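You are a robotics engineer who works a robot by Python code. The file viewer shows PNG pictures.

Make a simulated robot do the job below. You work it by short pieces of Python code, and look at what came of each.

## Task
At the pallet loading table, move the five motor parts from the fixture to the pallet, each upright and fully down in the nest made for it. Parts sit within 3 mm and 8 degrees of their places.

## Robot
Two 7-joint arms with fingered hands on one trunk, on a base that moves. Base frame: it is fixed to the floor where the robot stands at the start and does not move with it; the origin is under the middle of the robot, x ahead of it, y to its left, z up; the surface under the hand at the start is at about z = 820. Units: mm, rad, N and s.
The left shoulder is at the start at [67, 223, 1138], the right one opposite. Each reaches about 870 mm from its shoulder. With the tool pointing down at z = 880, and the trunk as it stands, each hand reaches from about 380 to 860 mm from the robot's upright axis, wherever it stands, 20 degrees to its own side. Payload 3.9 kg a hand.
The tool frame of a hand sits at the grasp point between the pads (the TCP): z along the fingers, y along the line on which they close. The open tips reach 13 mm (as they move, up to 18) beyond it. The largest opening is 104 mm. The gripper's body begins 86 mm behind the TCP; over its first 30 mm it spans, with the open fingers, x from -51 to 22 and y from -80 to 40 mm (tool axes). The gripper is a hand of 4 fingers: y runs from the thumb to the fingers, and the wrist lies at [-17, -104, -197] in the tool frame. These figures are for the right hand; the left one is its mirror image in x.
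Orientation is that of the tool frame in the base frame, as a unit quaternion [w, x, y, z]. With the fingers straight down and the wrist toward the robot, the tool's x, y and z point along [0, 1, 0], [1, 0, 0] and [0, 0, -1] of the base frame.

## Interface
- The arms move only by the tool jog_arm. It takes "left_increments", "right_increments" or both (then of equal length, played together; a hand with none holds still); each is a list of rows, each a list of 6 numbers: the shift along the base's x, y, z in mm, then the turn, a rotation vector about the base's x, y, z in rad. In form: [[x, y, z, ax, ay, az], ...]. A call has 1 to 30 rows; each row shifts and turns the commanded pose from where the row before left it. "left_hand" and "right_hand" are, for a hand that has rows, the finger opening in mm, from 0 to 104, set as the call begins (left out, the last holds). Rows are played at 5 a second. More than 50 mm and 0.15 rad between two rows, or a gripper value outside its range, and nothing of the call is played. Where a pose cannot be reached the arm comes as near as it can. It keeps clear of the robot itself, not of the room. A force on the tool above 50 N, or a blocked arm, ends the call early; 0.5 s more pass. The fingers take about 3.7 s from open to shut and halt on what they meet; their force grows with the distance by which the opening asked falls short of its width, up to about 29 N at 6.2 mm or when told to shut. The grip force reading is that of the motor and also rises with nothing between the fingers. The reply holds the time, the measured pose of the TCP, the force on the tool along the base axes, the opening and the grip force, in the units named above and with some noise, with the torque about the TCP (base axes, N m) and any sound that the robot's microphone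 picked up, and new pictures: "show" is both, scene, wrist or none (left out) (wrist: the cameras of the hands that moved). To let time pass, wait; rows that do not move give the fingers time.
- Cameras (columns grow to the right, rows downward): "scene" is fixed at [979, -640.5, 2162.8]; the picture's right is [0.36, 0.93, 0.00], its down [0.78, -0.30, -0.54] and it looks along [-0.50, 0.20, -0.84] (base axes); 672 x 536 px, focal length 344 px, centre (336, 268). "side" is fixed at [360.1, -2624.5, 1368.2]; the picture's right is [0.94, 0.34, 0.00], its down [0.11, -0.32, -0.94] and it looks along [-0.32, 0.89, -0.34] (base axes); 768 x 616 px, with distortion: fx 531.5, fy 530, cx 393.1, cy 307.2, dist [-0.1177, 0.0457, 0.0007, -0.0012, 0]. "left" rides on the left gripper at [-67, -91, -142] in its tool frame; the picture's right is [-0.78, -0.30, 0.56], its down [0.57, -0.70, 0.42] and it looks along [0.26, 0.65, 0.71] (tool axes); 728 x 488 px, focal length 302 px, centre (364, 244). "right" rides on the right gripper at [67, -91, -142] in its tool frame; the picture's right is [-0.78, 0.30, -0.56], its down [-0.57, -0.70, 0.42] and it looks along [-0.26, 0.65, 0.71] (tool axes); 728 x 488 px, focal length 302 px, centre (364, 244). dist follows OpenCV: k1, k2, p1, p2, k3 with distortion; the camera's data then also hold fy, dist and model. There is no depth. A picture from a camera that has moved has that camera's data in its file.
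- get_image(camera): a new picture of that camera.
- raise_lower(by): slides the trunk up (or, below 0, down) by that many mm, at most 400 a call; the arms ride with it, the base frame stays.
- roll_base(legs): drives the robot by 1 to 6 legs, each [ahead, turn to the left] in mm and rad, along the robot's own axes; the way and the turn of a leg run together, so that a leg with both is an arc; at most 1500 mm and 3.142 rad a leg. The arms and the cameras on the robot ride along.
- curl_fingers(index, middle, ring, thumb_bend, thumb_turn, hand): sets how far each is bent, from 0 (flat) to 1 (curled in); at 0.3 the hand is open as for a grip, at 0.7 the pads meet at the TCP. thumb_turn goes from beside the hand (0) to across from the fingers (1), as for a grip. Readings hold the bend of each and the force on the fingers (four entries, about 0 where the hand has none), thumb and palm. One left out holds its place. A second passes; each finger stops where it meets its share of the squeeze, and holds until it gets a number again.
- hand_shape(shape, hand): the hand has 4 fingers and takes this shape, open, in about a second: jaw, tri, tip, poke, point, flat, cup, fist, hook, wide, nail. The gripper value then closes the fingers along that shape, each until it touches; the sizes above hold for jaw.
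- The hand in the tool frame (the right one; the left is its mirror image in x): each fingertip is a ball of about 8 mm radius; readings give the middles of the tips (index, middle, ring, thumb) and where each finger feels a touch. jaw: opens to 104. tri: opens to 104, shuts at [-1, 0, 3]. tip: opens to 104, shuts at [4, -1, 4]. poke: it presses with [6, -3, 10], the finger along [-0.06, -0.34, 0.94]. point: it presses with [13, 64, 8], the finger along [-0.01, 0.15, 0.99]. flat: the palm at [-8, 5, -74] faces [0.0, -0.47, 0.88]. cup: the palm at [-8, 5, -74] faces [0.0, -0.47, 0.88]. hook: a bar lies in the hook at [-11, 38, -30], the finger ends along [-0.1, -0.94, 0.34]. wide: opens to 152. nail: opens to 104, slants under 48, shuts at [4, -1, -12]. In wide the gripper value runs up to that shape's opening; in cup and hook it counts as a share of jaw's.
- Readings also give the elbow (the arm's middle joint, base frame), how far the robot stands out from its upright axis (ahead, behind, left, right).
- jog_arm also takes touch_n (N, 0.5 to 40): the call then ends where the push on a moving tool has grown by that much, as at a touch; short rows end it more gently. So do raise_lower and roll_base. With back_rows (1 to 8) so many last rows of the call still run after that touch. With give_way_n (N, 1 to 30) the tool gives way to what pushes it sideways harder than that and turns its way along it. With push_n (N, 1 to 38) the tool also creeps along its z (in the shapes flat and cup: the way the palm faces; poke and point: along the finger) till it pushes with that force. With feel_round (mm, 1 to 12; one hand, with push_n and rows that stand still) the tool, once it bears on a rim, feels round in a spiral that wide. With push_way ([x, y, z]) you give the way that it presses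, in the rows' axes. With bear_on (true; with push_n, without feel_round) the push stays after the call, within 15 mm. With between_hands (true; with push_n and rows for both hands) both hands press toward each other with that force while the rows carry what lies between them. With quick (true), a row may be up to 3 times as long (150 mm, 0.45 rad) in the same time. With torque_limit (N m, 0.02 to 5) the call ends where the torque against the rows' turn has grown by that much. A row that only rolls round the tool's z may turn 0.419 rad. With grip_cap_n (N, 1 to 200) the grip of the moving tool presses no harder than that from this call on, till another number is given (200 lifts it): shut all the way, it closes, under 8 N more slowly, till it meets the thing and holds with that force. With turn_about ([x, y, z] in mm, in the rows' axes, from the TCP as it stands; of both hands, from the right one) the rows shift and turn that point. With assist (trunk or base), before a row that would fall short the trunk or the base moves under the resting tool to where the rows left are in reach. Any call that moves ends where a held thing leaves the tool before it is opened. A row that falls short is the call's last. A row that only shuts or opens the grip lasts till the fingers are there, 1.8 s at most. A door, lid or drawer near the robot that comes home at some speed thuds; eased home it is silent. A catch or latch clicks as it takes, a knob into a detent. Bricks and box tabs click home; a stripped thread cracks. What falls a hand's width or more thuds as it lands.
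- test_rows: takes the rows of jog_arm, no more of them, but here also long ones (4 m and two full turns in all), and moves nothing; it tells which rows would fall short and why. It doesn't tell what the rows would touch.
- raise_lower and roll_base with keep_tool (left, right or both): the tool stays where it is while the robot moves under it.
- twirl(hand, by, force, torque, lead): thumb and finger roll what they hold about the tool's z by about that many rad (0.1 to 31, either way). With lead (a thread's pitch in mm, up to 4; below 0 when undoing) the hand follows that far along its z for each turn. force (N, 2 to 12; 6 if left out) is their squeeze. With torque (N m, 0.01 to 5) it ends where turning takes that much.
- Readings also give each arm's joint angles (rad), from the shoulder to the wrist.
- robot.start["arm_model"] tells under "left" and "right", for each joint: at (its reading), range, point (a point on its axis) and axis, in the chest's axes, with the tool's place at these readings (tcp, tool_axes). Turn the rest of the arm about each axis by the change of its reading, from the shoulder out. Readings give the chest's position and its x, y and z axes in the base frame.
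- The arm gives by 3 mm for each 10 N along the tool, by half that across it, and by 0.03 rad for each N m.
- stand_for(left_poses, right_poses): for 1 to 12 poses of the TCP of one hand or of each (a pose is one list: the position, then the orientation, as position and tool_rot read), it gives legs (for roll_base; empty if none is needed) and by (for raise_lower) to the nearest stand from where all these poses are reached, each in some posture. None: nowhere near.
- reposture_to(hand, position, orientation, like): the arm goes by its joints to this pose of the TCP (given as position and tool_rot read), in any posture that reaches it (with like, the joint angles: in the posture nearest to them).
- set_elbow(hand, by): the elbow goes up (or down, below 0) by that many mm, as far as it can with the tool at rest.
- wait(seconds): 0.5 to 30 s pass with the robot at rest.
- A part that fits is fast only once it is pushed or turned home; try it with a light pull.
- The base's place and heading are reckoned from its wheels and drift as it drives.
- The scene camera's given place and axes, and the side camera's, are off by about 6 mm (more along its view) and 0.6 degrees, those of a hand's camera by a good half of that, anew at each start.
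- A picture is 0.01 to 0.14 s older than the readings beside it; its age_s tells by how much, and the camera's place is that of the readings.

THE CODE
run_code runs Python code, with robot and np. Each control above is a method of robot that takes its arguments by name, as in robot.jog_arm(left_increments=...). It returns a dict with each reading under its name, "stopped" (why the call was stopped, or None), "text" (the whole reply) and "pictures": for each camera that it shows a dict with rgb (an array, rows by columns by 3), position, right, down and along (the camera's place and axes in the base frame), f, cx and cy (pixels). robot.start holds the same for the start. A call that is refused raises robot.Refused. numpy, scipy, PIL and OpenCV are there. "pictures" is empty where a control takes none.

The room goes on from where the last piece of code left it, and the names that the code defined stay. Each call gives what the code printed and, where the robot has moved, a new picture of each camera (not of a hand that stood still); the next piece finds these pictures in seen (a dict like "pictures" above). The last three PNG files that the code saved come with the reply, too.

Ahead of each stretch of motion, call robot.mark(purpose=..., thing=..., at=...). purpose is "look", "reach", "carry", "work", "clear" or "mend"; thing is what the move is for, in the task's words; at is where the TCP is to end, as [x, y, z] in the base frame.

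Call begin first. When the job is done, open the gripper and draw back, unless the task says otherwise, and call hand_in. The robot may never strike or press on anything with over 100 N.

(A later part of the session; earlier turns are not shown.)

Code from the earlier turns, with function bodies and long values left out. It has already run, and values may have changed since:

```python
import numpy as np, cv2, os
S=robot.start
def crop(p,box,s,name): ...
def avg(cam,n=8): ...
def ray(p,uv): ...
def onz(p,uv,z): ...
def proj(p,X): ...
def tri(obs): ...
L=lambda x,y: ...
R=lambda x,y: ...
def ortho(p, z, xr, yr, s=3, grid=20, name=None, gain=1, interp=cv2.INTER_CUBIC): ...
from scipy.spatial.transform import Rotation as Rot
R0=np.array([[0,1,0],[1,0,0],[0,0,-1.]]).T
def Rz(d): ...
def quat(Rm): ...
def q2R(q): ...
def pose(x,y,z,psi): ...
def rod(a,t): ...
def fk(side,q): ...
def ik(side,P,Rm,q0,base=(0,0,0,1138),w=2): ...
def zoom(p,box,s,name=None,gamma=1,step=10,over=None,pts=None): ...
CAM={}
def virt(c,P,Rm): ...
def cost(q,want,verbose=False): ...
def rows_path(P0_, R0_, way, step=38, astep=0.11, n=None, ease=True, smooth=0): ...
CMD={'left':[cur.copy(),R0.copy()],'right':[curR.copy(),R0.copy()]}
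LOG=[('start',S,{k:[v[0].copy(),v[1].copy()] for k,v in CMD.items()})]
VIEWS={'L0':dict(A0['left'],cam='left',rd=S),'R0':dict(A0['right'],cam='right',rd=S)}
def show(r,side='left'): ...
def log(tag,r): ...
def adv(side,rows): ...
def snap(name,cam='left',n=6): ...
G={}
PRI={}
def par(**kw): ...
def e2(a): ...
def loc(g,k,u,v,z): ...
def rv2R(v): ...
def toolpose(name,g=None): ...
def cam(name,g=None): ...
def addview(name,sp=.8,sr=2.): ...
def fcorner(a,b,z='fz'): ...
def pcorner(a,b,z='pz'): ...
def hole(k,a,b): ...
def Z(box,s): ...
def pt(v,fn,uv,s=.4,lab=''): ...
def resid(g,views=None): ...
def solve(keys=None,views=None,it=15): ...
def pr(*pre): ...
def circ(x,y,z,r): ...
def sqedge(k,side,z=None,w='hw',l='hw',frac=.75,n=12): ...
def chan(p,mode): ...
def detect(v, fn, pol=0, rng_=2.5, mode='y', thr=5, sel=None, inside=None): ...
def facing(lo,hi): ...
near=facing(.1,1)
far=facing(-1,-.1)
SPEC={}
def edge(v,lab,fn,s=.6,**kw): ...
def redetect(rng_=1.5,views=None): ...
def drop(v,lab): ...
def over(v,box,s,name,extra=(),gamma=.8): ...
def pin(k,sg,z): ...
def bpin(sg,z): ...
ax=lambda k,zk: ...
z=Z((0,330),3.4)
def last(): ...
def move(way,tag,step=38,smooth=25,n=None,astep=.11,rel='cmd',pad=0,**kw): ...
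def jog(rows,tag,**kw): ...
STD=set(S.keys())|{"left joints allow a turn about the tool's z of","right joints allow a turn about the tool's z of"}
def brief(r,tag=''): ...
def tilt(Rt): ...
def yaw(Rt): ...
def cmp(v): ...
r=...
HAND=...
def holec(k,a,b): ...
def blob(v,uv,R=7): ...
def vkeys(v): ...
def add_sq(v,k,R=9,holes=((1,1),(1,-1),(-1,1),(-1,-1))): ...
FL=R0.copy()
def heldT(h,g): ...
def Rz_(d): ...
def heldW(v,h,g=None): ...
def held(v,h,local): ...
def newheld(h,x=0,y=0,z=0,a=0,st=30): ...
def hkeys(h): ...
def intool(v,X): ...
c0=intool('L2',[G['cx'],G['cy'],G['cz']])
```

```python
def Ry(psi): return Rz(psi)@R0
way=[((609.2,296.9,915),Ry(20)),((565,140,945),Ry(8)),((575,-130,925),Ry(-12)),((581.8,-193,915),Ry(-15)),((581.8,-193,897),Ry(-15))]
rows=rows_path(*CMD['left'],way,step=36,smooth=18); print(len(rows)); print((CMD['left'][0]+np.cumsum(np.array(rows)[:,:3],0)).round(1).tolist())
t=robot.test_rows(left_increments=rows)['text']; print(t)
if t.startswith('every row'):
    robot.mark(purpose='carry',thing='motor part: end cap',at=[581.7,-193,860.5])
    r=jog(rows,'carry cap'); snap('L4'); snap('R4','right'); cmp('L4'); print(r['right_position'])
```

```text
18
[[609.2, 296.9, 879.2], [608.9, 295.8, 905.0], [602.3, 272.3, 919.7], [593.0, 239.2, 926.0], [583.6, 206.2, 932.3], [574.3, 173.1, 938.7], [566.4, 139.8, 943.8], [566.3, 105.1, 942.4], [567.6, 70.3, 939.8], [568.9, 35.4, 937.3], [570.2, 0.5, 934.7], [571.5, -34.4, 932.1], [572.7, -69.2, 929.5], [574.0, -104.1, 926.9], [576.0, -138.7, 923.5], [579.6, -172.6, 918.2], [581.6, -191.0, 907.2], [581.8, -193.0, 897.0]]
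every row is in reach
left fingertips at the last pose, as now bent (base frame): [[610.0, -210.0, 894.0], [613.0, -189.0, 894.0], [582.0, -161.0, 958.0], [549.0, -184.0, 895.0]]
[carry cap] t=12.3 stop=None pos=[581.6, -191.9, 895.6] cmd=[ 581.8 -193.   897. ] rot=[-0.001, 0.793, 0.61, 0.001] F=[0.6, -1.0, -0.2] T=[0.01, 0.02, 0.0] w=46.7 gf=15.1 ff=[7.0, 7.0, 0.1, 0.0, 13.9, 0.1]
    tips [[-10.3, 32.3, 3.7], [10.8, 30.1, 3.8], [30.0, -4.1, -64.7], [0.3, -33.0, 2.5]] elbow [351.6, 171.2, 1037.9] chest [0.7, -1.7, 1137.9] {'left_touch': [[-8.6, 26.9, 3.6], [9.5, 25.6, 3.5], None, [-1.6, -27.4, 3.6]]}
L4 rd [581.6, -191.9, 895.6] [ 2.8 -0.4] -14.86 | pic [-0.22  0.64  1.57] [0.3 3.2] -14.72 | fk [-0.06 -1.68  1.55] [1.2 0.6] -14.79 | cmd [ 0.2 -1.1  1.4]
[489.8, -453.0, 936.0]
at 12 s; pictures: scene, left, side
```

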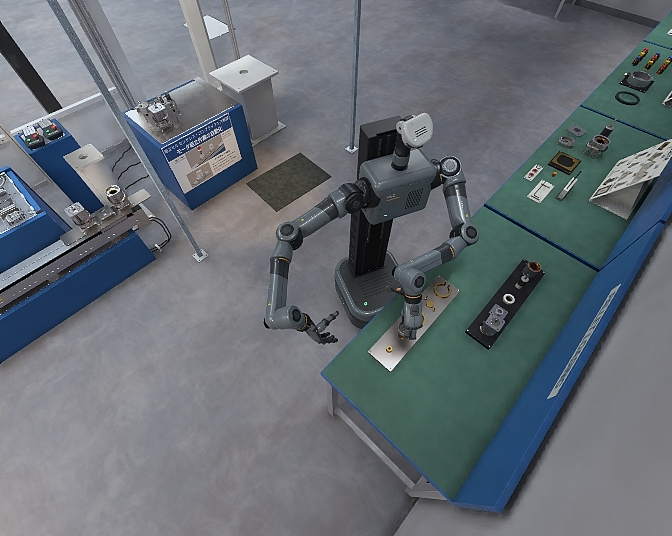

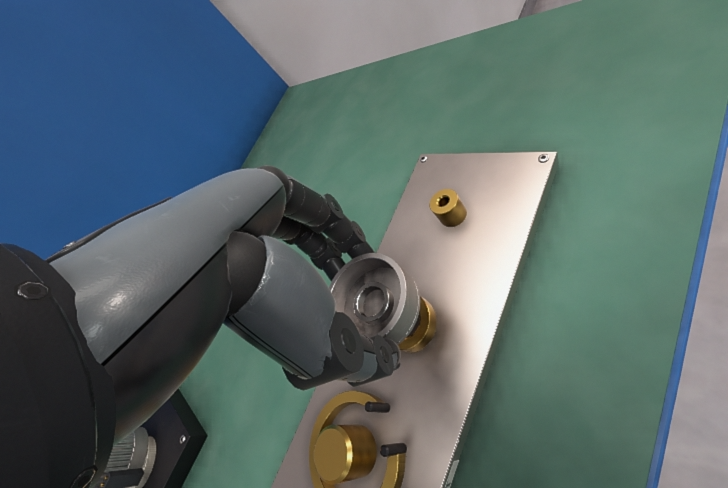

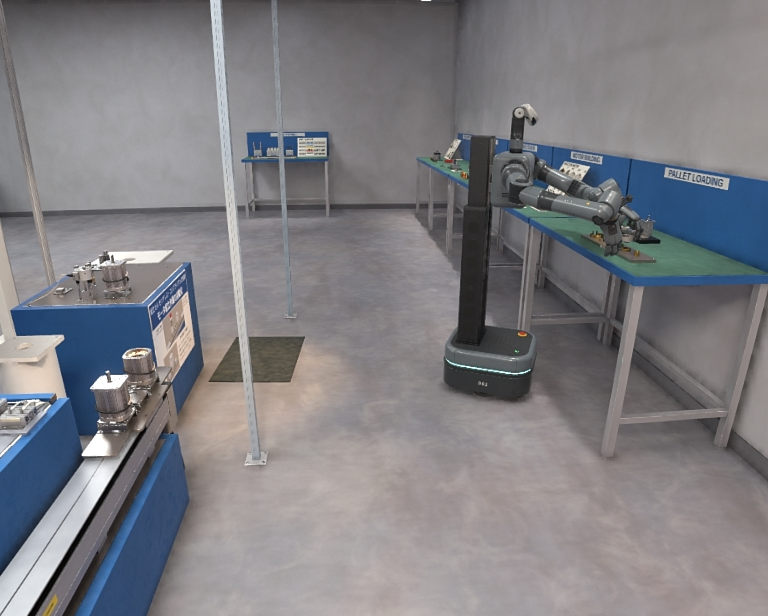

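```python
addview('L4'); VIEWS['L4']['mask']=[HAND]; addview('R4')
NEST=[circ(k+'x',k+'y',zz or k+'z',k+'r') for k in 'ABCDE' for zz in (None,'pz')]+[circ(k+'x',k+'y',k+'z',k+'ri') for k in 'ACDE']+[circ('Cx','Cy','Cz2','Cr2')]
PED=[sqedge('p',sd,'pz','pW','pL',.98,40 if sd in(0,2) else 12) for sd in range(4)]
over('L4',(380,140,570,370),5,'a.png',extra=NEST+PED+[held('L4','h3',circ(0,0,0,'cr'))])
over('L4',(270,350,480,488),6,'b.png',extra=NEST+PED)
over('R4',(95,190,215,340),8,'c.png',extra=NEST[6:10]+[held('L4','h3',circ(0,0,0,'cr')),held('L4','h3',circ(0,0,-18,'cr'))])
```

```text
at 12 s; pictures: a.png, b.png, c.png
```

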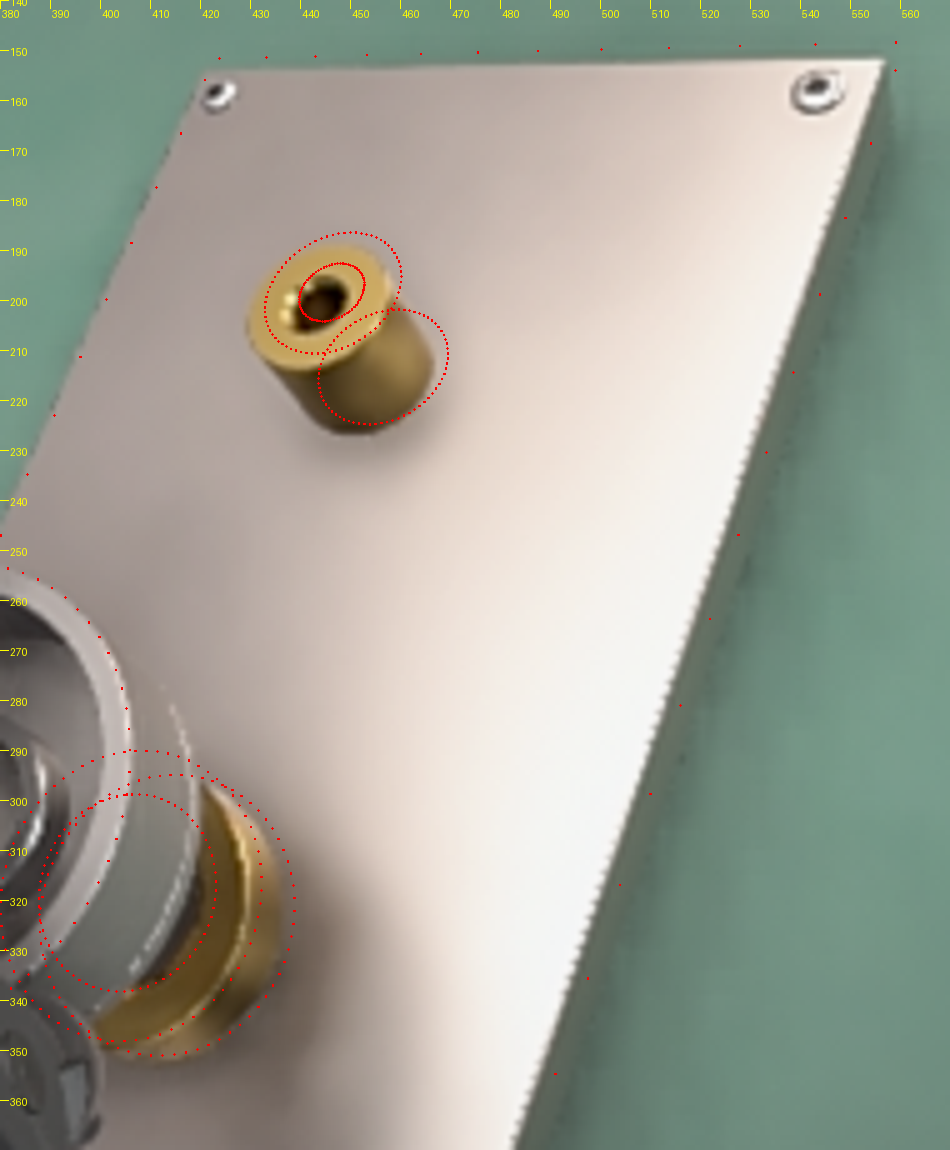

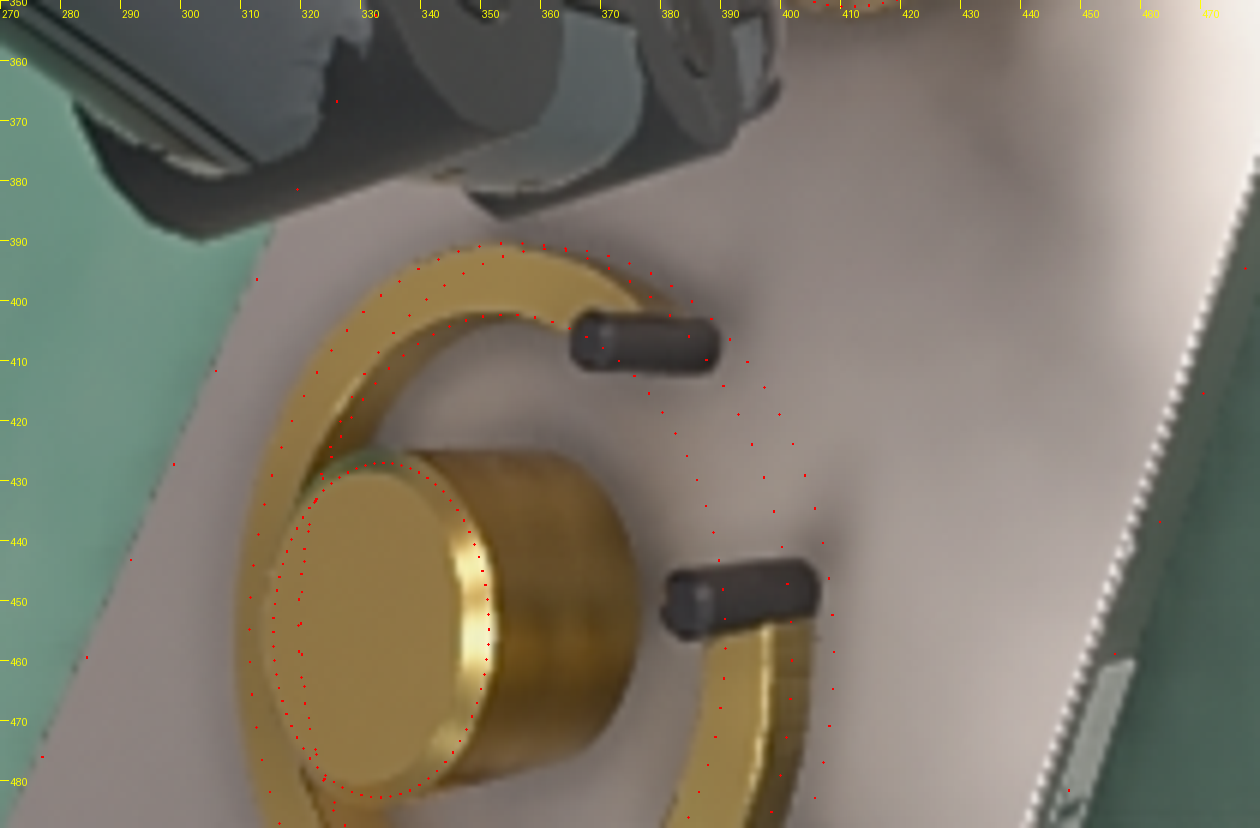

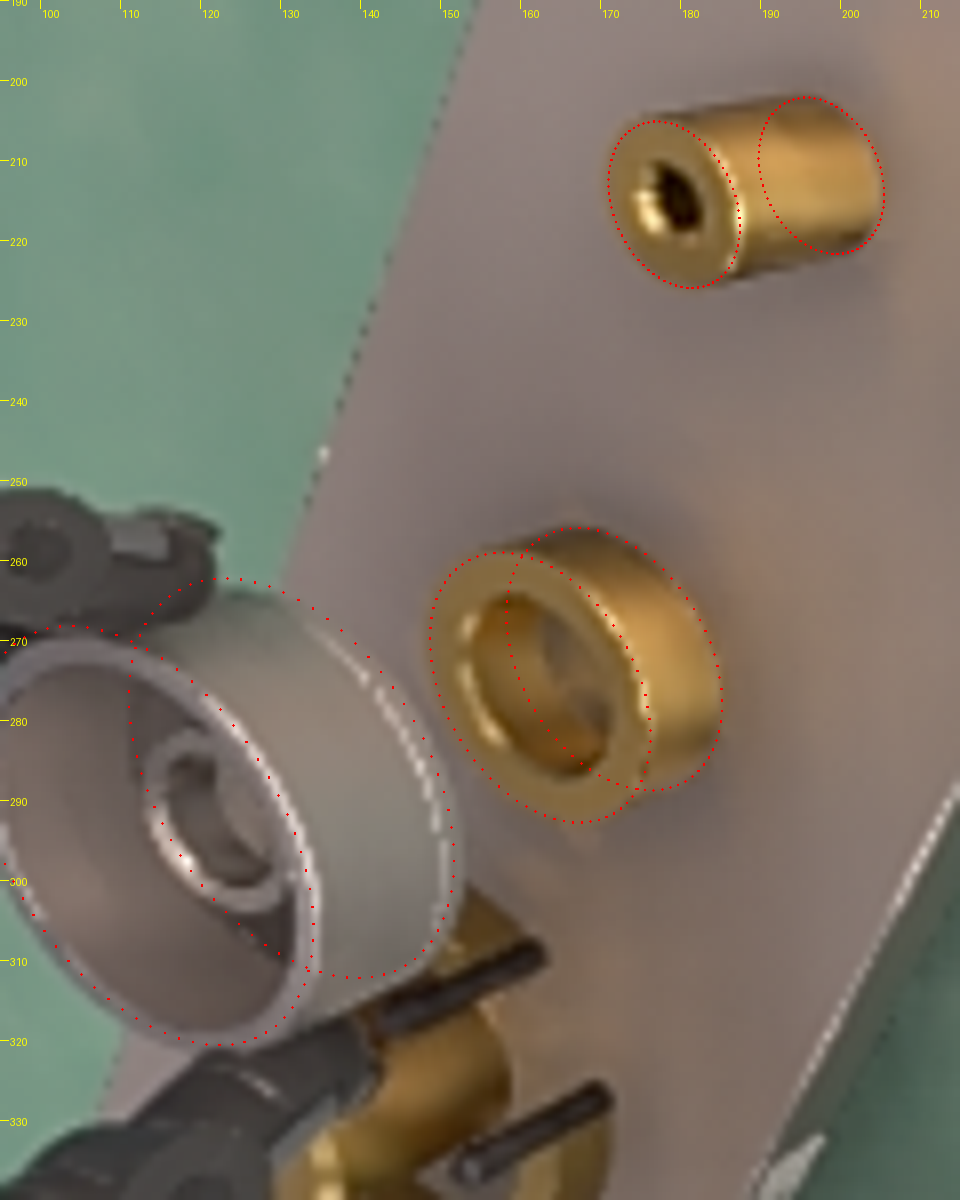

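```python
z=Z((380,140),5); pt('L4',pcorner(1,-1),z(204,71),.6); pt('L4',pcorner(-1,-1),z(886,59),.6); pt('L4',ax('E','Ez'),z(319,306),.6)
z=Z((270,350),6); pt('L4',pin('C',1,'Cpz'),z(590,340),.6); pt('L4',pin('C',-1,'Cpz'),z(684,604),.6)
solve(vkeys('L4'),['L4'])
CAPM=proj(cam('L4'),np.r_[held('L4','h3',circ(0,0,0,'cr'))(G),held('L4','h3',circ(0,0,-18,'cr'))(G)])
VIEWS['L4']['mask']=[HAND,cv2.convexHull(CAPM.astype(np.float32))[:,0]]
def notkey(k,half=30):
    def sel(X,uv,c):
        a=np.degrees(np.arctan2(X[:,1]-G[k+'y'],X[:,0]-G[k+'x'])); return np.abs((a-G[k+'a']+180)%360-180)>half
    return sel
def both(*f): return lambda X,uv,c:np.all([s(X,uv,c) for s in f],0)
pc=[G['px'],G['py'],G['pz']]
v='L4'
edge(v,'Etop',circ('Ex','Ey','Ez','Er'),pol=1,mode='gold',sel=far); edge(v,'Ebot',circ('Ex','Ey','pz','Er'),pol=-1,mode='b',sel=near)
edge(v,'Dbot',circ('Dx','Dy','pz','Dr'),pol=-1,mode='b',sel=near)
edge(v,'Ctop',circ('Cx','Cy','Cz','Cr'),pol=1,mode='gold',sel=both(far,notkey('C')))
edge(v,'Ctopi',circ('Cx','Cy','Cz','Cri'),pol=-1,mode='gold',sel=both(near,notkey('C',38)))
edge(v,'Cbot',circ('Cx','Cy','pz','Cr'),pol=-1,mode='b',sel=both(near,notkey('C')))
par(Cr3=14.5); edge(v,'Cpb',circ('Cx','Cy','pz','Cr3'),pol=-1,mode='b',sel=near)
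for sd in (0,2,3): edge(v,f'pe{sd}',PED[sd],pol=1,mode='rg' if sd==0 else 'y',inside=pc,thr=8)
for sd in (0,): edge('R1',f'pe{sd}',PED[sd],pol=1,mode='rg',inside=pc,thr=8); edge('R0',f'pe{sd}',PED[sd],pol=1,mode='y',inside=pc,thr=30,sel=lambda X,uv,c:uv[:,0]<345)
newheld('h4',G['h3_x'],G['h3_y'],G['h3_z'])
VIEWS['L4']['mask']=[HAND]
edge('L4','hcap',held('L4','h4',circ(0,0,0,'cr')),pol=1); edge('L4','hcapi',held('L4','h4',circ(0,0,0,'cri')),pol=-1,sel=lambda X,uv,c:uv[:,0]>362)
SPEC[('L4','Dbot')][2]['sel']=both(near,lambda X,uv,c:np.array([cv2.pointPolygonTest(cv2.convexHull(CAPM.astype(np.float32)),(float(a),float(b)),True)<-2 for a,b in uv]))
v='R4'
for k in 'DE': edge(v,k+'top',circ(k+'x',k+'y',k+'z',k+'r'),.7,pol=1,mode='gold',sel=far); edge(v,k+'bot',circ(k+'x',k+'y','pz',k+'r'),.7,pol=-1,mode='b',sel=near)
edge(v,'hcapi',held('L4','h4',circ(0,0,0,'cri')),pol=-1,rng_=2)
solve(); redetect(); print(solve()); pr('left','right','vL4','vR','h4','C','D','E','p','tz')
o,Rw=heldW('L4','h4'); b=o+Rw@[0,0,-22]; print('cap top',o,'axis',Rw[:,2]*1000,'boss',b,'delta',G['Dx']-b[0],G['Dy']-b[1])
over('L4',(300,140,570,488),4,'a.png',extra=NEST)
over('R4',(85,190,215,340),7,'c.png',extra=NEST[6:10]+[held('L4','h4',circ(0,0,0,'cr')),held('L4','h4',circ(0,0,-18,'cr'))])
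```

```text
(np.float64(368.72202105355467), 2802)
tz=821.57±1.1  px=543.83±1.2  py=-109.00±1.0  pa=24.88±0.1  pz=834.54±1.0  pL=244.84±0.5  pW=57.71±0.1  left_0=-0.01±1.0  left_1=-0.56±1.1  left_2=-1.06±1.1  left_3=-7.43±1.7  left_4=0.38±1.5  left_5=-4.28±1.6  right_0=-2.22±1.2  right_1=7.44±1.2  right_2=5.47±1.2  right_3=-0.22±1.7  right_4=0.42±1.7  right_5=2.20±1.9  vR0_0=1.00±0.7  vR0_1=0.03±0.7  vR0_2=-0.43±0.7  vR0_3=0.27±1.6  vR0_4=-1.15±1.7  vR0_5=0.16±1.5  vR1_0=-0.50±0.6  vR1_1=-0.19±0.6  vR1_2=0.43±0.6  vR1_3=1.50±1.5  vR1_4=0.69±1.6  vR1_5=0.00±1.5  tzs=881.17±3.6  tzm=881.11±1.1  Cx=544.01±1.1  Cy=-108.76±1.0  Dx=582.79±1.2  Dy=-191.81±1.0  Ex=621.38±1.3  Ey=-276.09±1.1  Cz=843.96±1.1  Cr=35.91±0.1  Cri=28.40±0.1  Ca=260.23±0.3  Cpu=31.58±0.3  Cpv=12.52±0.2  Cpz=856.99±1.1  Cz2=864.67±1.1  Cr2=13.83±0.1  Dz=846.08±1.1  Dr=20.71±0.2  Dri=14.00±30.0  Ez=856.72±1.0  Er=10.62±0.1  Eri=5.00±30.0  vL4_0=-0.54±0.6  vL4_1=-0.62±0.7  vL4_2=0.39±0.6  vL4_3=-0.35±1.6  vL4_4=-0.06±1.7  vL4_5=-0.07±1.5  vR4_0=0.13±0.6  vR4_1=0.22±0.6  vR4_2=-0.04±0.7  vR4_3=-0.40±1.7  vR4_4=0.16±1.7  vR4_5=0.40±1.7  Cr3=14.97±0.1  h4_x=-1.72±1.1  h4_y=0.52±1.2  h4_z=-4.44±1.1  h4_rx=-3.39±6.2  h4_ry=19.37±6.1  h4_a=1.15±2.9
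cap top [ 581.14 -194.32  900.43] axis [ -5.02 -17.87 999.85] boss [ 581.25 -193.92  878.44] delta 1.5421858795670005 2.1141629808481355
at 12 s; pictures: a.png, c.png
```

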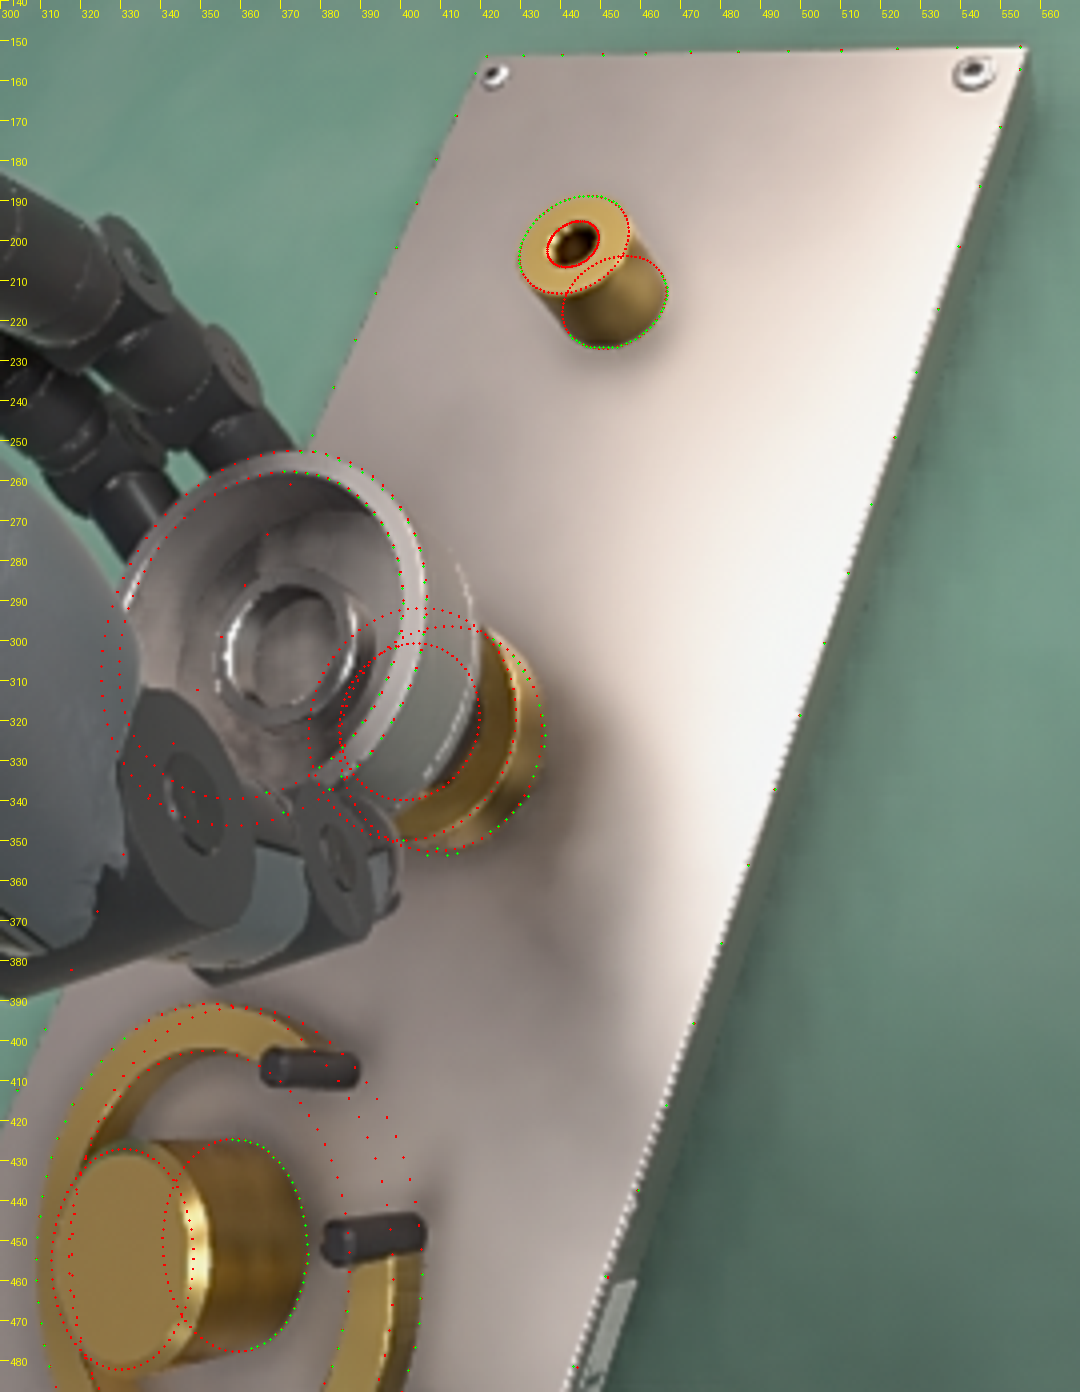

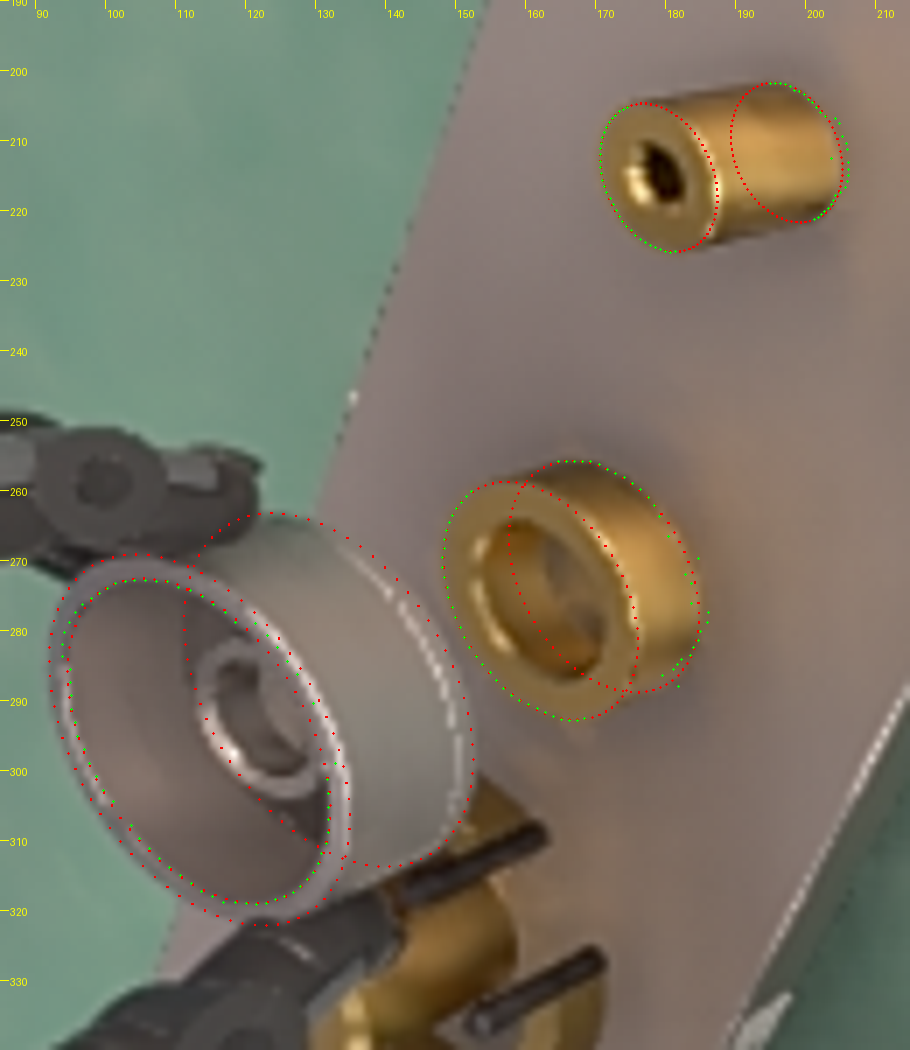

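```python
def touch(rows,tag,**kw):
    off=CMD['left'][0]-np.array(last()['left_position'])
    rows=[[float(x) for x in w] for w in rows]
    r=robot.jog_arm(left_increments=rows,**kw); adv('left',rows)
    if r['stopped'] or 'push_n' in kw: CMD['left'][0][2]=r['left_position'][2]+off[2]
    log(tag,r); brief(r,tag); return r
rows=[[.7,1.0,-5,0,0,0],[.7,1.0,-5,0,0,0]]+[[0,0,-5,0,0,0]]*2+[[0,0,-3,0,0,0]]*2+[[0,0,-2,0,0,0]]*4+[[0,0,-1.2,0,0,0]]*5
r=touch(rows,'set cap',touch_n=5); snap('L5'); snap('R5','right')
over('R5',(110,230,215,340),8,'c.png',extra=[circ('Dx','Dy',865,'cr'),circ('Dx','Dy','Dz','cr')])
```

```text
[set cap] t=16.1 stop=stopped in row 15 (left hand): the force on the tool changed by as much as was asked; the commanded pose now lies on the row's line, as far along as the tool got pos=[582.8, -190.4, 860.8] cmd=[ 583.2 -191.   862.2] rot=[0.0, 0.793, 0.61, 0.0] F=[0.6, -0.1, 1.2] T=[-0.02, 0.01, 0.0] w=46.3 gf=15.1 ff=[7.1, 7.4, 0.0, 0.1, 14.0, 0.0]
    tips [[-10.3, 32.3, 3.7], [10.8, 30.1, 3.8], [30.0, -4.1, -64.7], [0.3, -33.0, 2.5]] elbow [349.6, 172.9, 1027.0] chest [0.5, -1.6, 1138.4] {'left_touch': [[-9.3, 27.2, 4.2], [10.4, 25.0, 3.7], None, [-1.0, -26.5, 2.4]], 'stopped in row 15 (left hand)': "the force on the tool changed by as much as was asked; the commanded pose now lies on the row's line, as far along as the tool got"}
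at 16 s; pictures: scene, left, side, c.png
```

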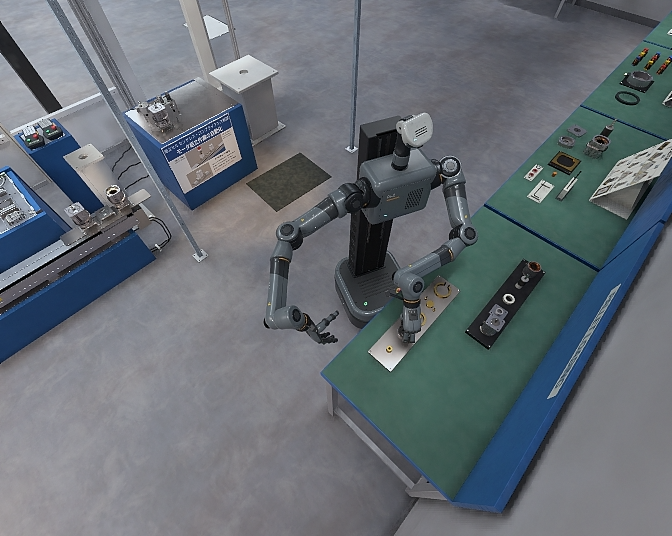

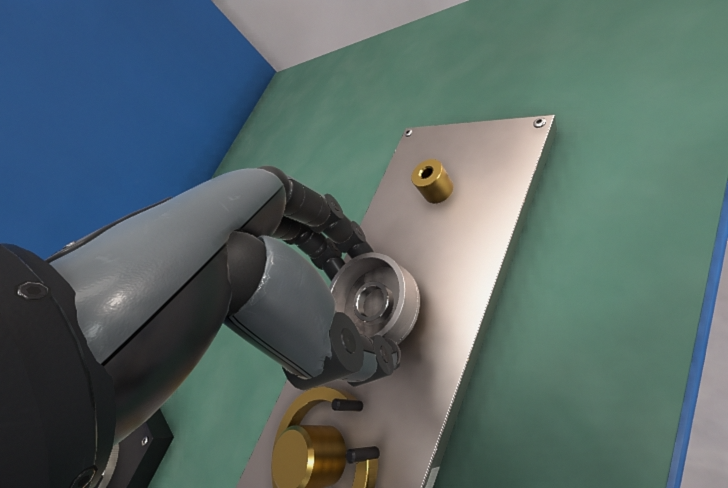

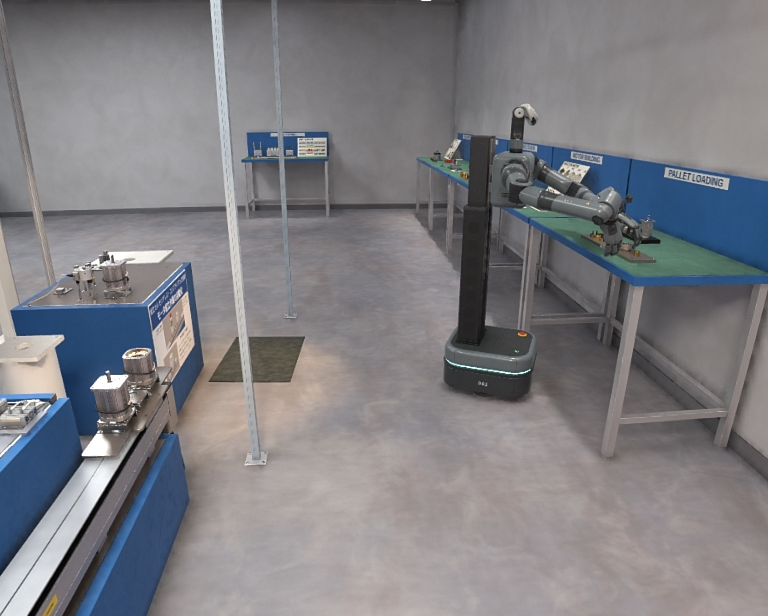

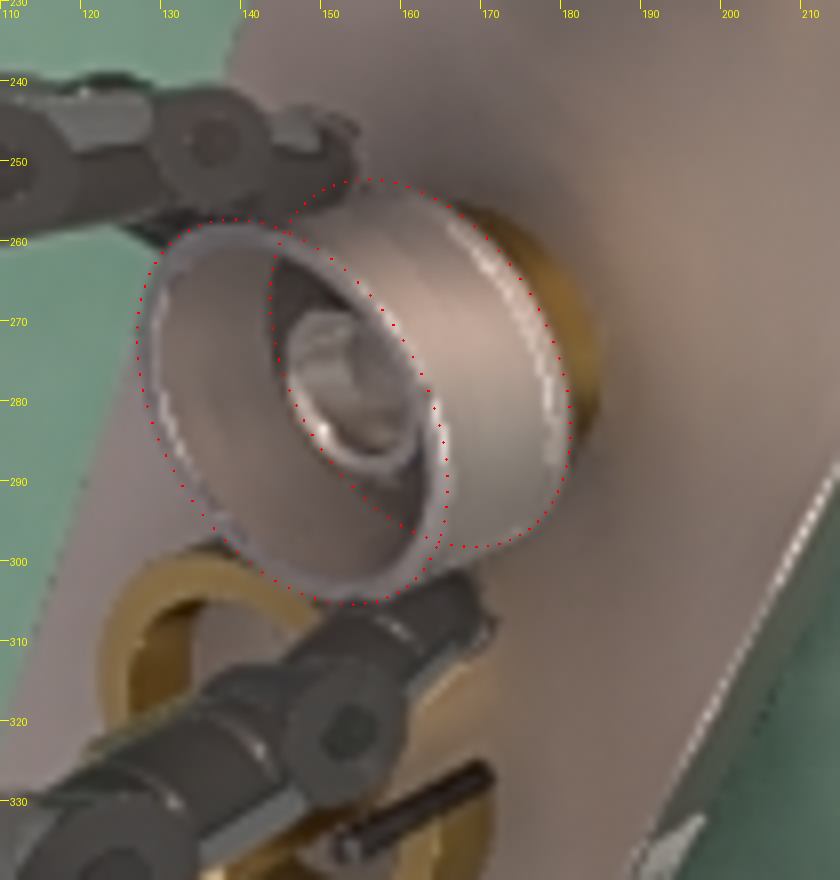

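```python
pr('r','s','g','m')
c=CMD['left'][0].copy()
robot.mark(purpose='clear',thing='motor part: end cap',at=[float(c[0]),float(c[1]),float(c[2]+32)])
r=jog([[0]*6]*3+[[0,0,6,0,0,0],[0,0,13,0,0,0],[0,0,13,0,0,0]],'release cap',left_hand=66); snap('L6'); snap('R6','right')
tg=np.array([G['rx']+.5,G['ry']+.6,889.])
way=[((578,-120,935),Ry(-12)),((558,130,965),Ry(-4)),((tg[0],tg[1]-25,972),Ry(5)),((tg[0],tg[1],960),Ry(5)),(tg,Ry(5))]
rows=rows_path(*CMD['left'],way,step=36,smooth=18); print(len(rows)); print((CMD['left'][0]+np.cumsum(np.array(rows)[:,:3],0)).round(1).tolist())
t=robot.test_rows(left_increments=rows)['text']; print(t)
if t.startswith('every row') and r['stopped'] is None and max(r['left_finger forces'])<.5:
    robot.mark(purpose='reach',thing='motor part: rotor',at=tg.tolist())
    r=jog(rows,'reach rotor',left_hand=52); snap('L7'); snap('R7','right'); cmp('L7')
    over('R7',(78,190,218,445),5,'c.png',extra=[circ('Dx','Dy',865,'cr'),circ('Dx','Dy','Dz','cr')])
    over('L7',(300,190,460,400),6,'a.png',extra=[circ('rx','ry','rz','rr'),circ('rx','ry','rzs',4),circ('rx','ry',863,'rr')])
```

```text
mx=694.76±1.1  my=132.09±1.2  ma=27.29±0.1  mz=923.95±1.1  gx=648.31±1.1  gy=212.79±1.2  ga=24.87±0.1  gz=856.98±1.1  rx=571.06±1.1  ry=379.53±1.2  rz=904.60±1.1  rr=14.69±0.1  sx=532.49±1.1  sy=462.90±1.2  sz=898.32±1.1  sr=27.39±0.1  sa=5.09±1.6  right_0=-2.22±1.2  right_1=7.44±1.2  right_2=5.47±1.2  right_3=-0.22±1.7  right_4=0.42±1.7  right_5=2.20±1.9  scene_0=-1.46±5.4  scene_1=8.71±4.3  scene_2=-5.17±4.6  scene_3=0.46±3.9  scene_4=-3.17±3.3  scene_5=6.73±2.4  side_0=0.00±8.0  side_1=0.00±8.0  side_2=0.00±8.0  side_3=0.00±11.0  side_4=0.00±11.0  side_5=0.00±11.0  sri=24.69±0.1  rzs=936.42±1.2  rzb=863.00±30.0
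[release cap] t=18.6 stop=None pos=[583.5, -189.3, 893.4] cmd=[ 583.2 -191.   894.2] rot=[0.0, 0.792, 0.611, 0.001] F=[-0.6, -0.3, -0.1] T=[0.0, -0.01, 0.02] w=68.3 gf=0.0 ff=[0.0, 0.0, 0.0, 0.0, 0.0, 0.0]
    tips [[-10.7, 41.3, 4.5], [11.1, 41.2, 3.7], [29.6, -6.0, -54.2], [0.1, -42.6, 3.0]] elbow [353.1, 174.2, 1036.9] chest [0.6, -1.7, 1138.4] {}
21
[[582.4, -180.7, 900.1], [580.8, -158.5, 912.9], [578.7, -129.3, 929.3], [576.1, -96.3, 937.8], [573.4, -62.7, 941.9], [570.6, -28.1, 946.0], [568.0, 5.5, 950.1], [565.3, 39.1, 954.1], [562.5, 73.7, 958.2], [559.8, 107.3, 962.3], [558.8, 142.0, 965.3], [560.8, 175.8, 966.4], [562.9, 210.7, 967.5], [564.9, 244.6, 968.6], [566.9, 278.4, 969.6], [569.0, 313.3, 970.7], [571.0, 347.0, 971.1], [571.6, 375.5, 958.1], [571.6, 380.1, 927.0], [571.6, 380.1, 901.0], [571.6, 380.1, 889.0]]
every row is in reach
left fingertips at the last pose, as now bent (base frame): [[613.0, 374.0, 883.0], [611.0, 396.0, 883.0], [561.0, 410.0, 941.0], [529.0, 377.0, 884.0]]
[reach rotor] t=23.2 stop=None pos=[571.8, 380.1, 886.7] cmd=[571.6 380.1 889. ] rot=[0.001, 0.674, 0.738, -0.001] F=[-0.8, -0.4, -0.3] T=[0.0, 0.04, 0.0] w=51.7 gf=0.1 ff=[0.1, 0.0, 0.0, 0.0, 0.0, 0.0]
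    tips [[-10.8, 34.0, 4.1], [10.9, 34.3, 4.5], [29.6, -6.0, -54.2], [-0.3, -34.8, 3.2]] elbow [132.0, 492.2, 1044.4] chest [0.7, 0.2, 1137.8] {}
L7 rd [571.8, 380.1, 886.7] [-2.8 -0.1] 5.19 | pic [-1.86  1.9   1.43] [-3.3  1.6] 5.2 | fk [-0.48  0.9   0.31] [-1.5 -1.1] 5.11 | cmd [-0.24  0.03  2.3 ]
at 23 s; pictures: scene, left, side, c.png, a.png
```

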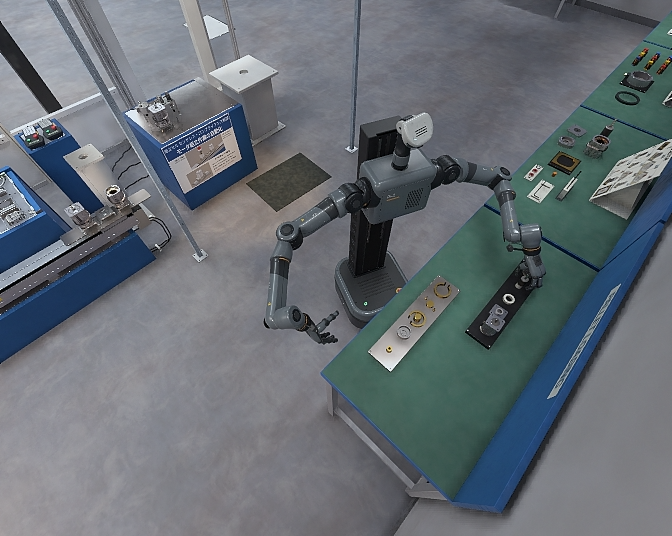

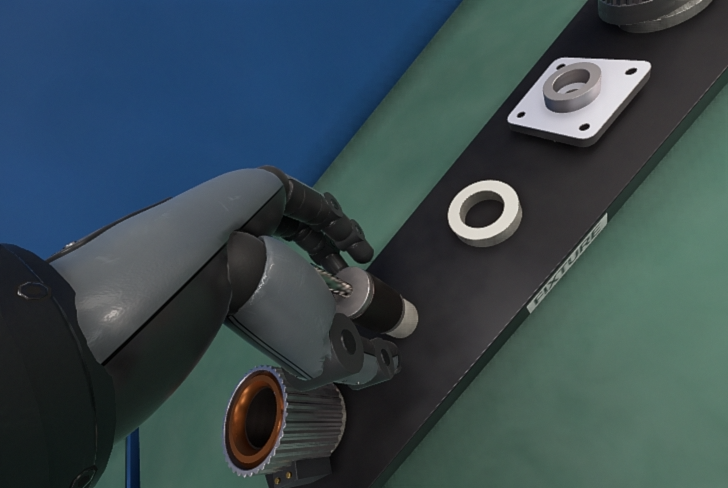

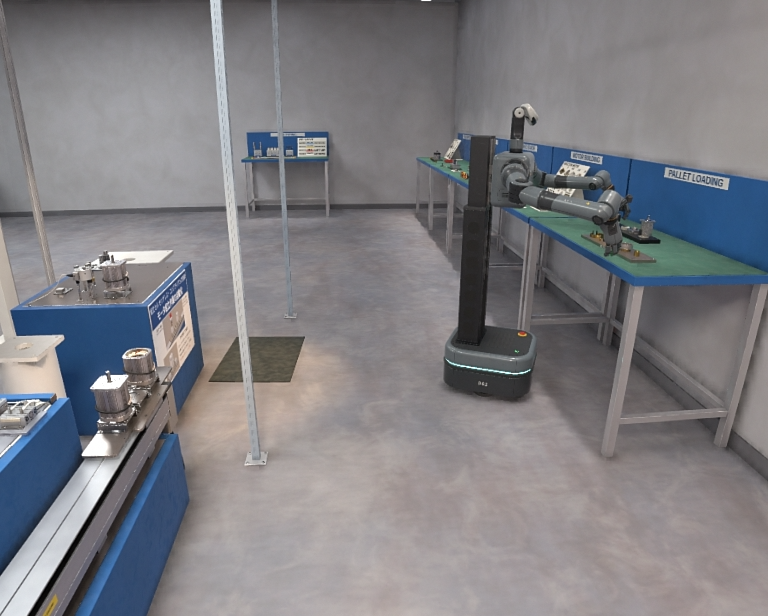

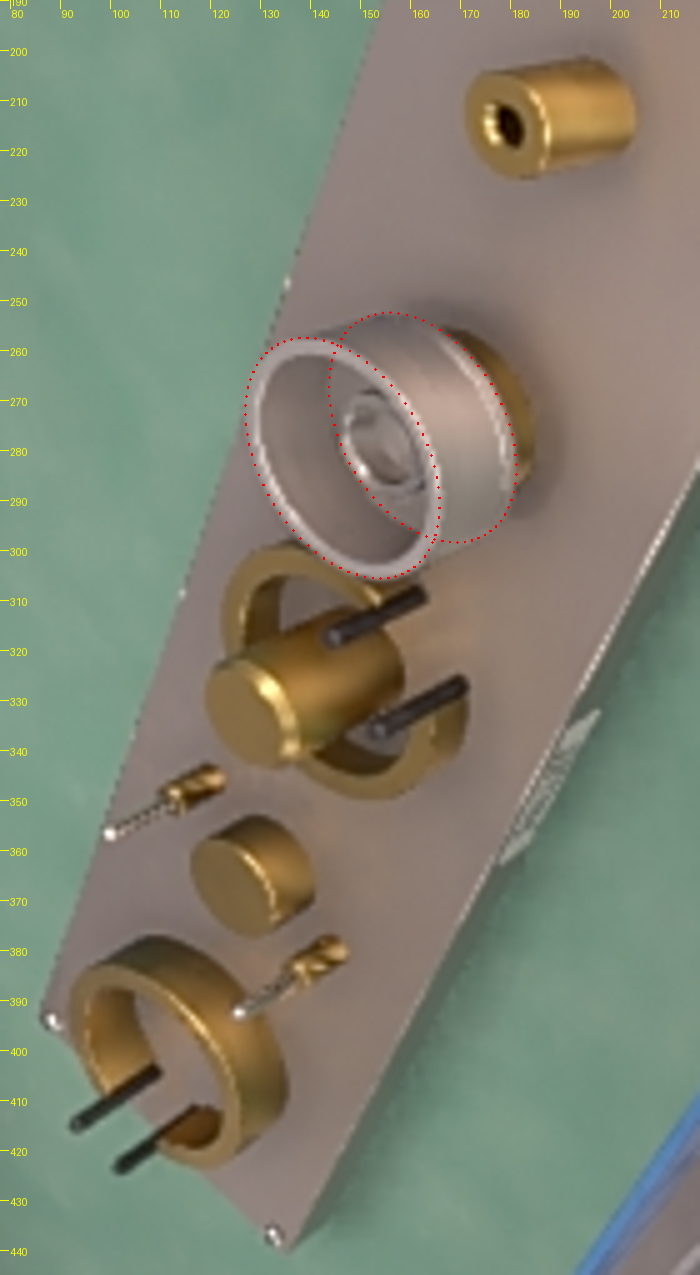

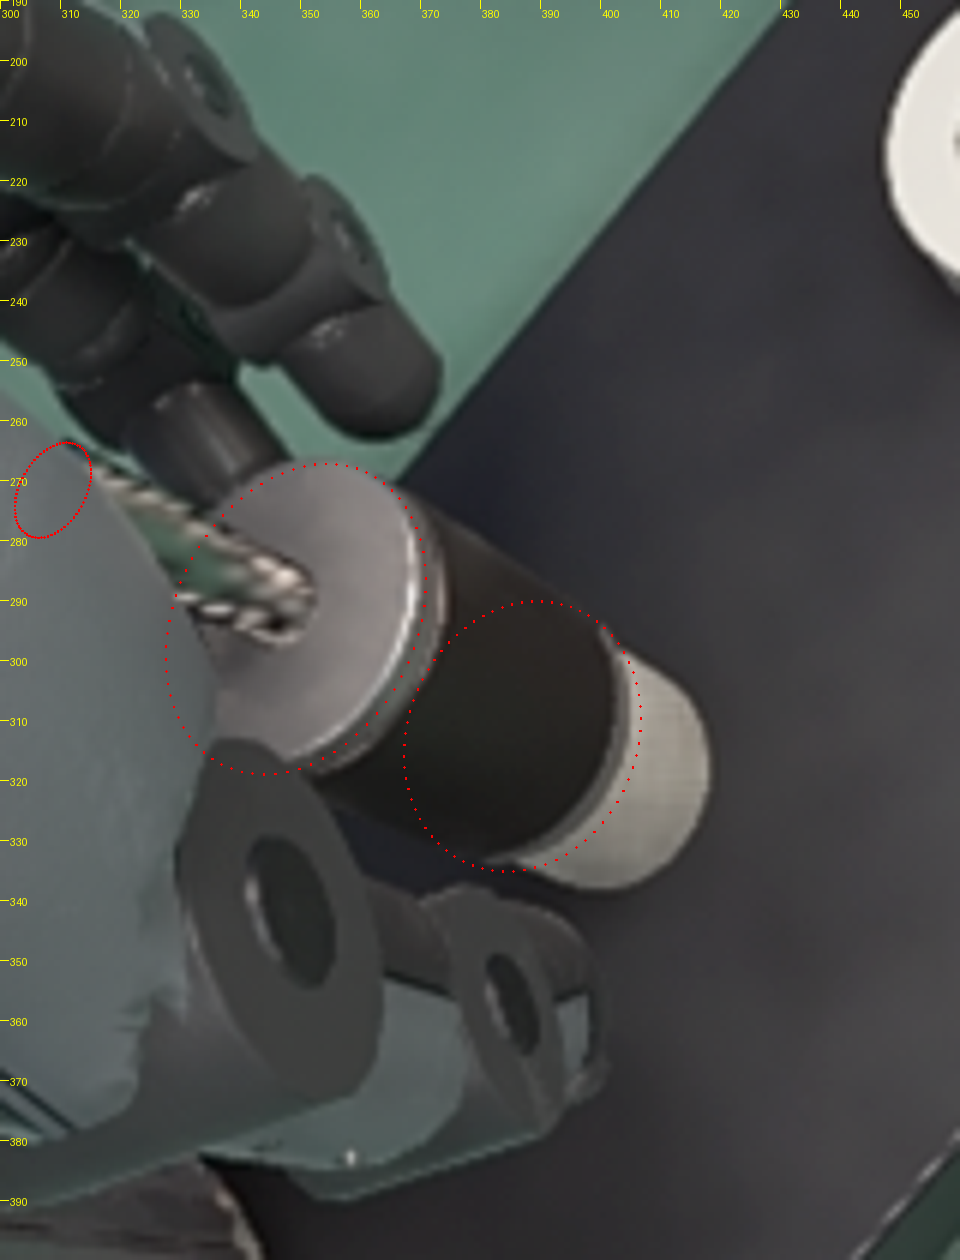

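```python
HAND2=[(0,240),(60,245),(150,200),(265,160),(300,180),(345,205),(375,245),(374,262),(345,266),(328,280),(336,311),(346,314),(362,335),(385,335),(402,350),(402,380),(357,392),(325,392),(290,390),(270,360),(225,335),(170,400),(115,445),(110,488),(0,488)]
v='L7'; addview(v); VIEWS[v]['mask']=[HAND2]; add_sq(v,'g',R=7,holes=((1,1),(-1,1),(-1,-1)))
par(rr2=15,rzb=865,rr3=11)
edge(v,'rotor',circ('rx','ry','rz','rr'),pol=1,sel=far); edge(v,'rotorb',circ('rx','ry','rzb','rr'),pol=-1,sel=facing(.4,1)); edge(v,'rbush',circ('rx','ry','fz','rr3'),pol=1,sel=near)
edge(v,'stati',circ('sx','sy','sz','sri'),pol=-1,mode='b',rng_=3)
solve(); redetect(); print(solve()); pr('left','vL7','r','s')
c0=intool(v,[G['rx'],G['ry'],G['rz']]); print('rotor in tool',c0)
if abs(c0[0])<2 and abs(c0[1])<2:
    r=jog([[0]*6],'close rotor',left_hand=0,grip_cap_n=15); snap('L8'); addview('L8')
    over('L8',(300,190,460,400),6,'a.png',extra=[circ('rx','ry','rz','rr'),circ('rx','ry','rzs',4),circ('rx','ry','rzb','rr')])
over('L7',(210,355,360,488),8,'b.png',extra=[circ('sx','sy','sz','sr'),circ('sx','sy',848,'sr')],gamma=.6)
```

```text
(np.float64(394.76212606482096), 2987)
rx=571.29±1.0  ry=379.47±1.1  rz=904.42±1.1  rr=14.72±0.1  sx=532.72±1.1  sy=462.89±1.2  sz=898.12±1.1  sr=27.38±0.1  sa=5.05±1.6  left_0=-0.07±1.0  left_1=-0.69±1.1  left_2=-0.91±1.1  left_3=-6.99±1.6  left_4=0.83±1.4  left_5=-3.82±1.5  right_0=-2.45±1.2  right_1=7.39±1.2  right_2=5.53±1.2  right_3=-0.30±1.7  right_4=0.32±1.7  right_5=2.59±1.9  scene_0=-0.69±5.4  scene_1=8.55±4.3  scene_2=-5.95±4.5  scene_3=1.41±3.8  scene_4=-3.13±3.3  scene_5=7.48±2.3  side_0=0.00±8.0  side_1=0.00±8.0  side_2=0.00±8.0  side_3=0.00±11.0  side_4=0.00±11.0  side_5=0.00±11.0  sri=24.76±0.1  rzs=936.26±1.2  rzb=863.56±1.1  vL7_0=-0.66±0.4  vL7_1=-0.25±0.4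  vL7_2=-0.32±0.4  vL7_3=-0.19±1.3  vL7_4=0.42±1.6  vL7_5=-0.71±1.1  rr2=15.00±30.0  rr3=12.99±0.2
rotor in tool [ -0.45   0.08 -18.04]
[close rotor] t=25.3 stop=None pos=[570.2, 380.7, 886.5] cmd=[571.6 380.1 889. ] rot=[0.001, 0.674, 0.738, -0.001] F=[-0.6, -1.4, -0.5] T=[0.03, 0.01, 0.0] w=21.2 gf=14.3 ff=[7.1, 5.4, 0.0, 0.0, 12.9, 0.0]
    tips [[-9.2, 18.3, 4.0], [11.3, 16.4, 4.0], [29.1, -7.3, -60.3], [-0.1, -20.5, 3.3]] elbow [132.0, 492.2, 1048.0] chest [0.7, 0.1, 1137.8] {'left_mean force': [-0.09, -0.18, 0.13], 'left_touch': [[-6.2, 14.2, 3.7], [8.1, 11.0, 4.2], None, [-1.2, -14.4, 2.3]], 'right_mean force': [0.01, 0.0, -0.17]}
at 25 s; pictures: scene, left, side, a.png, b.png
```

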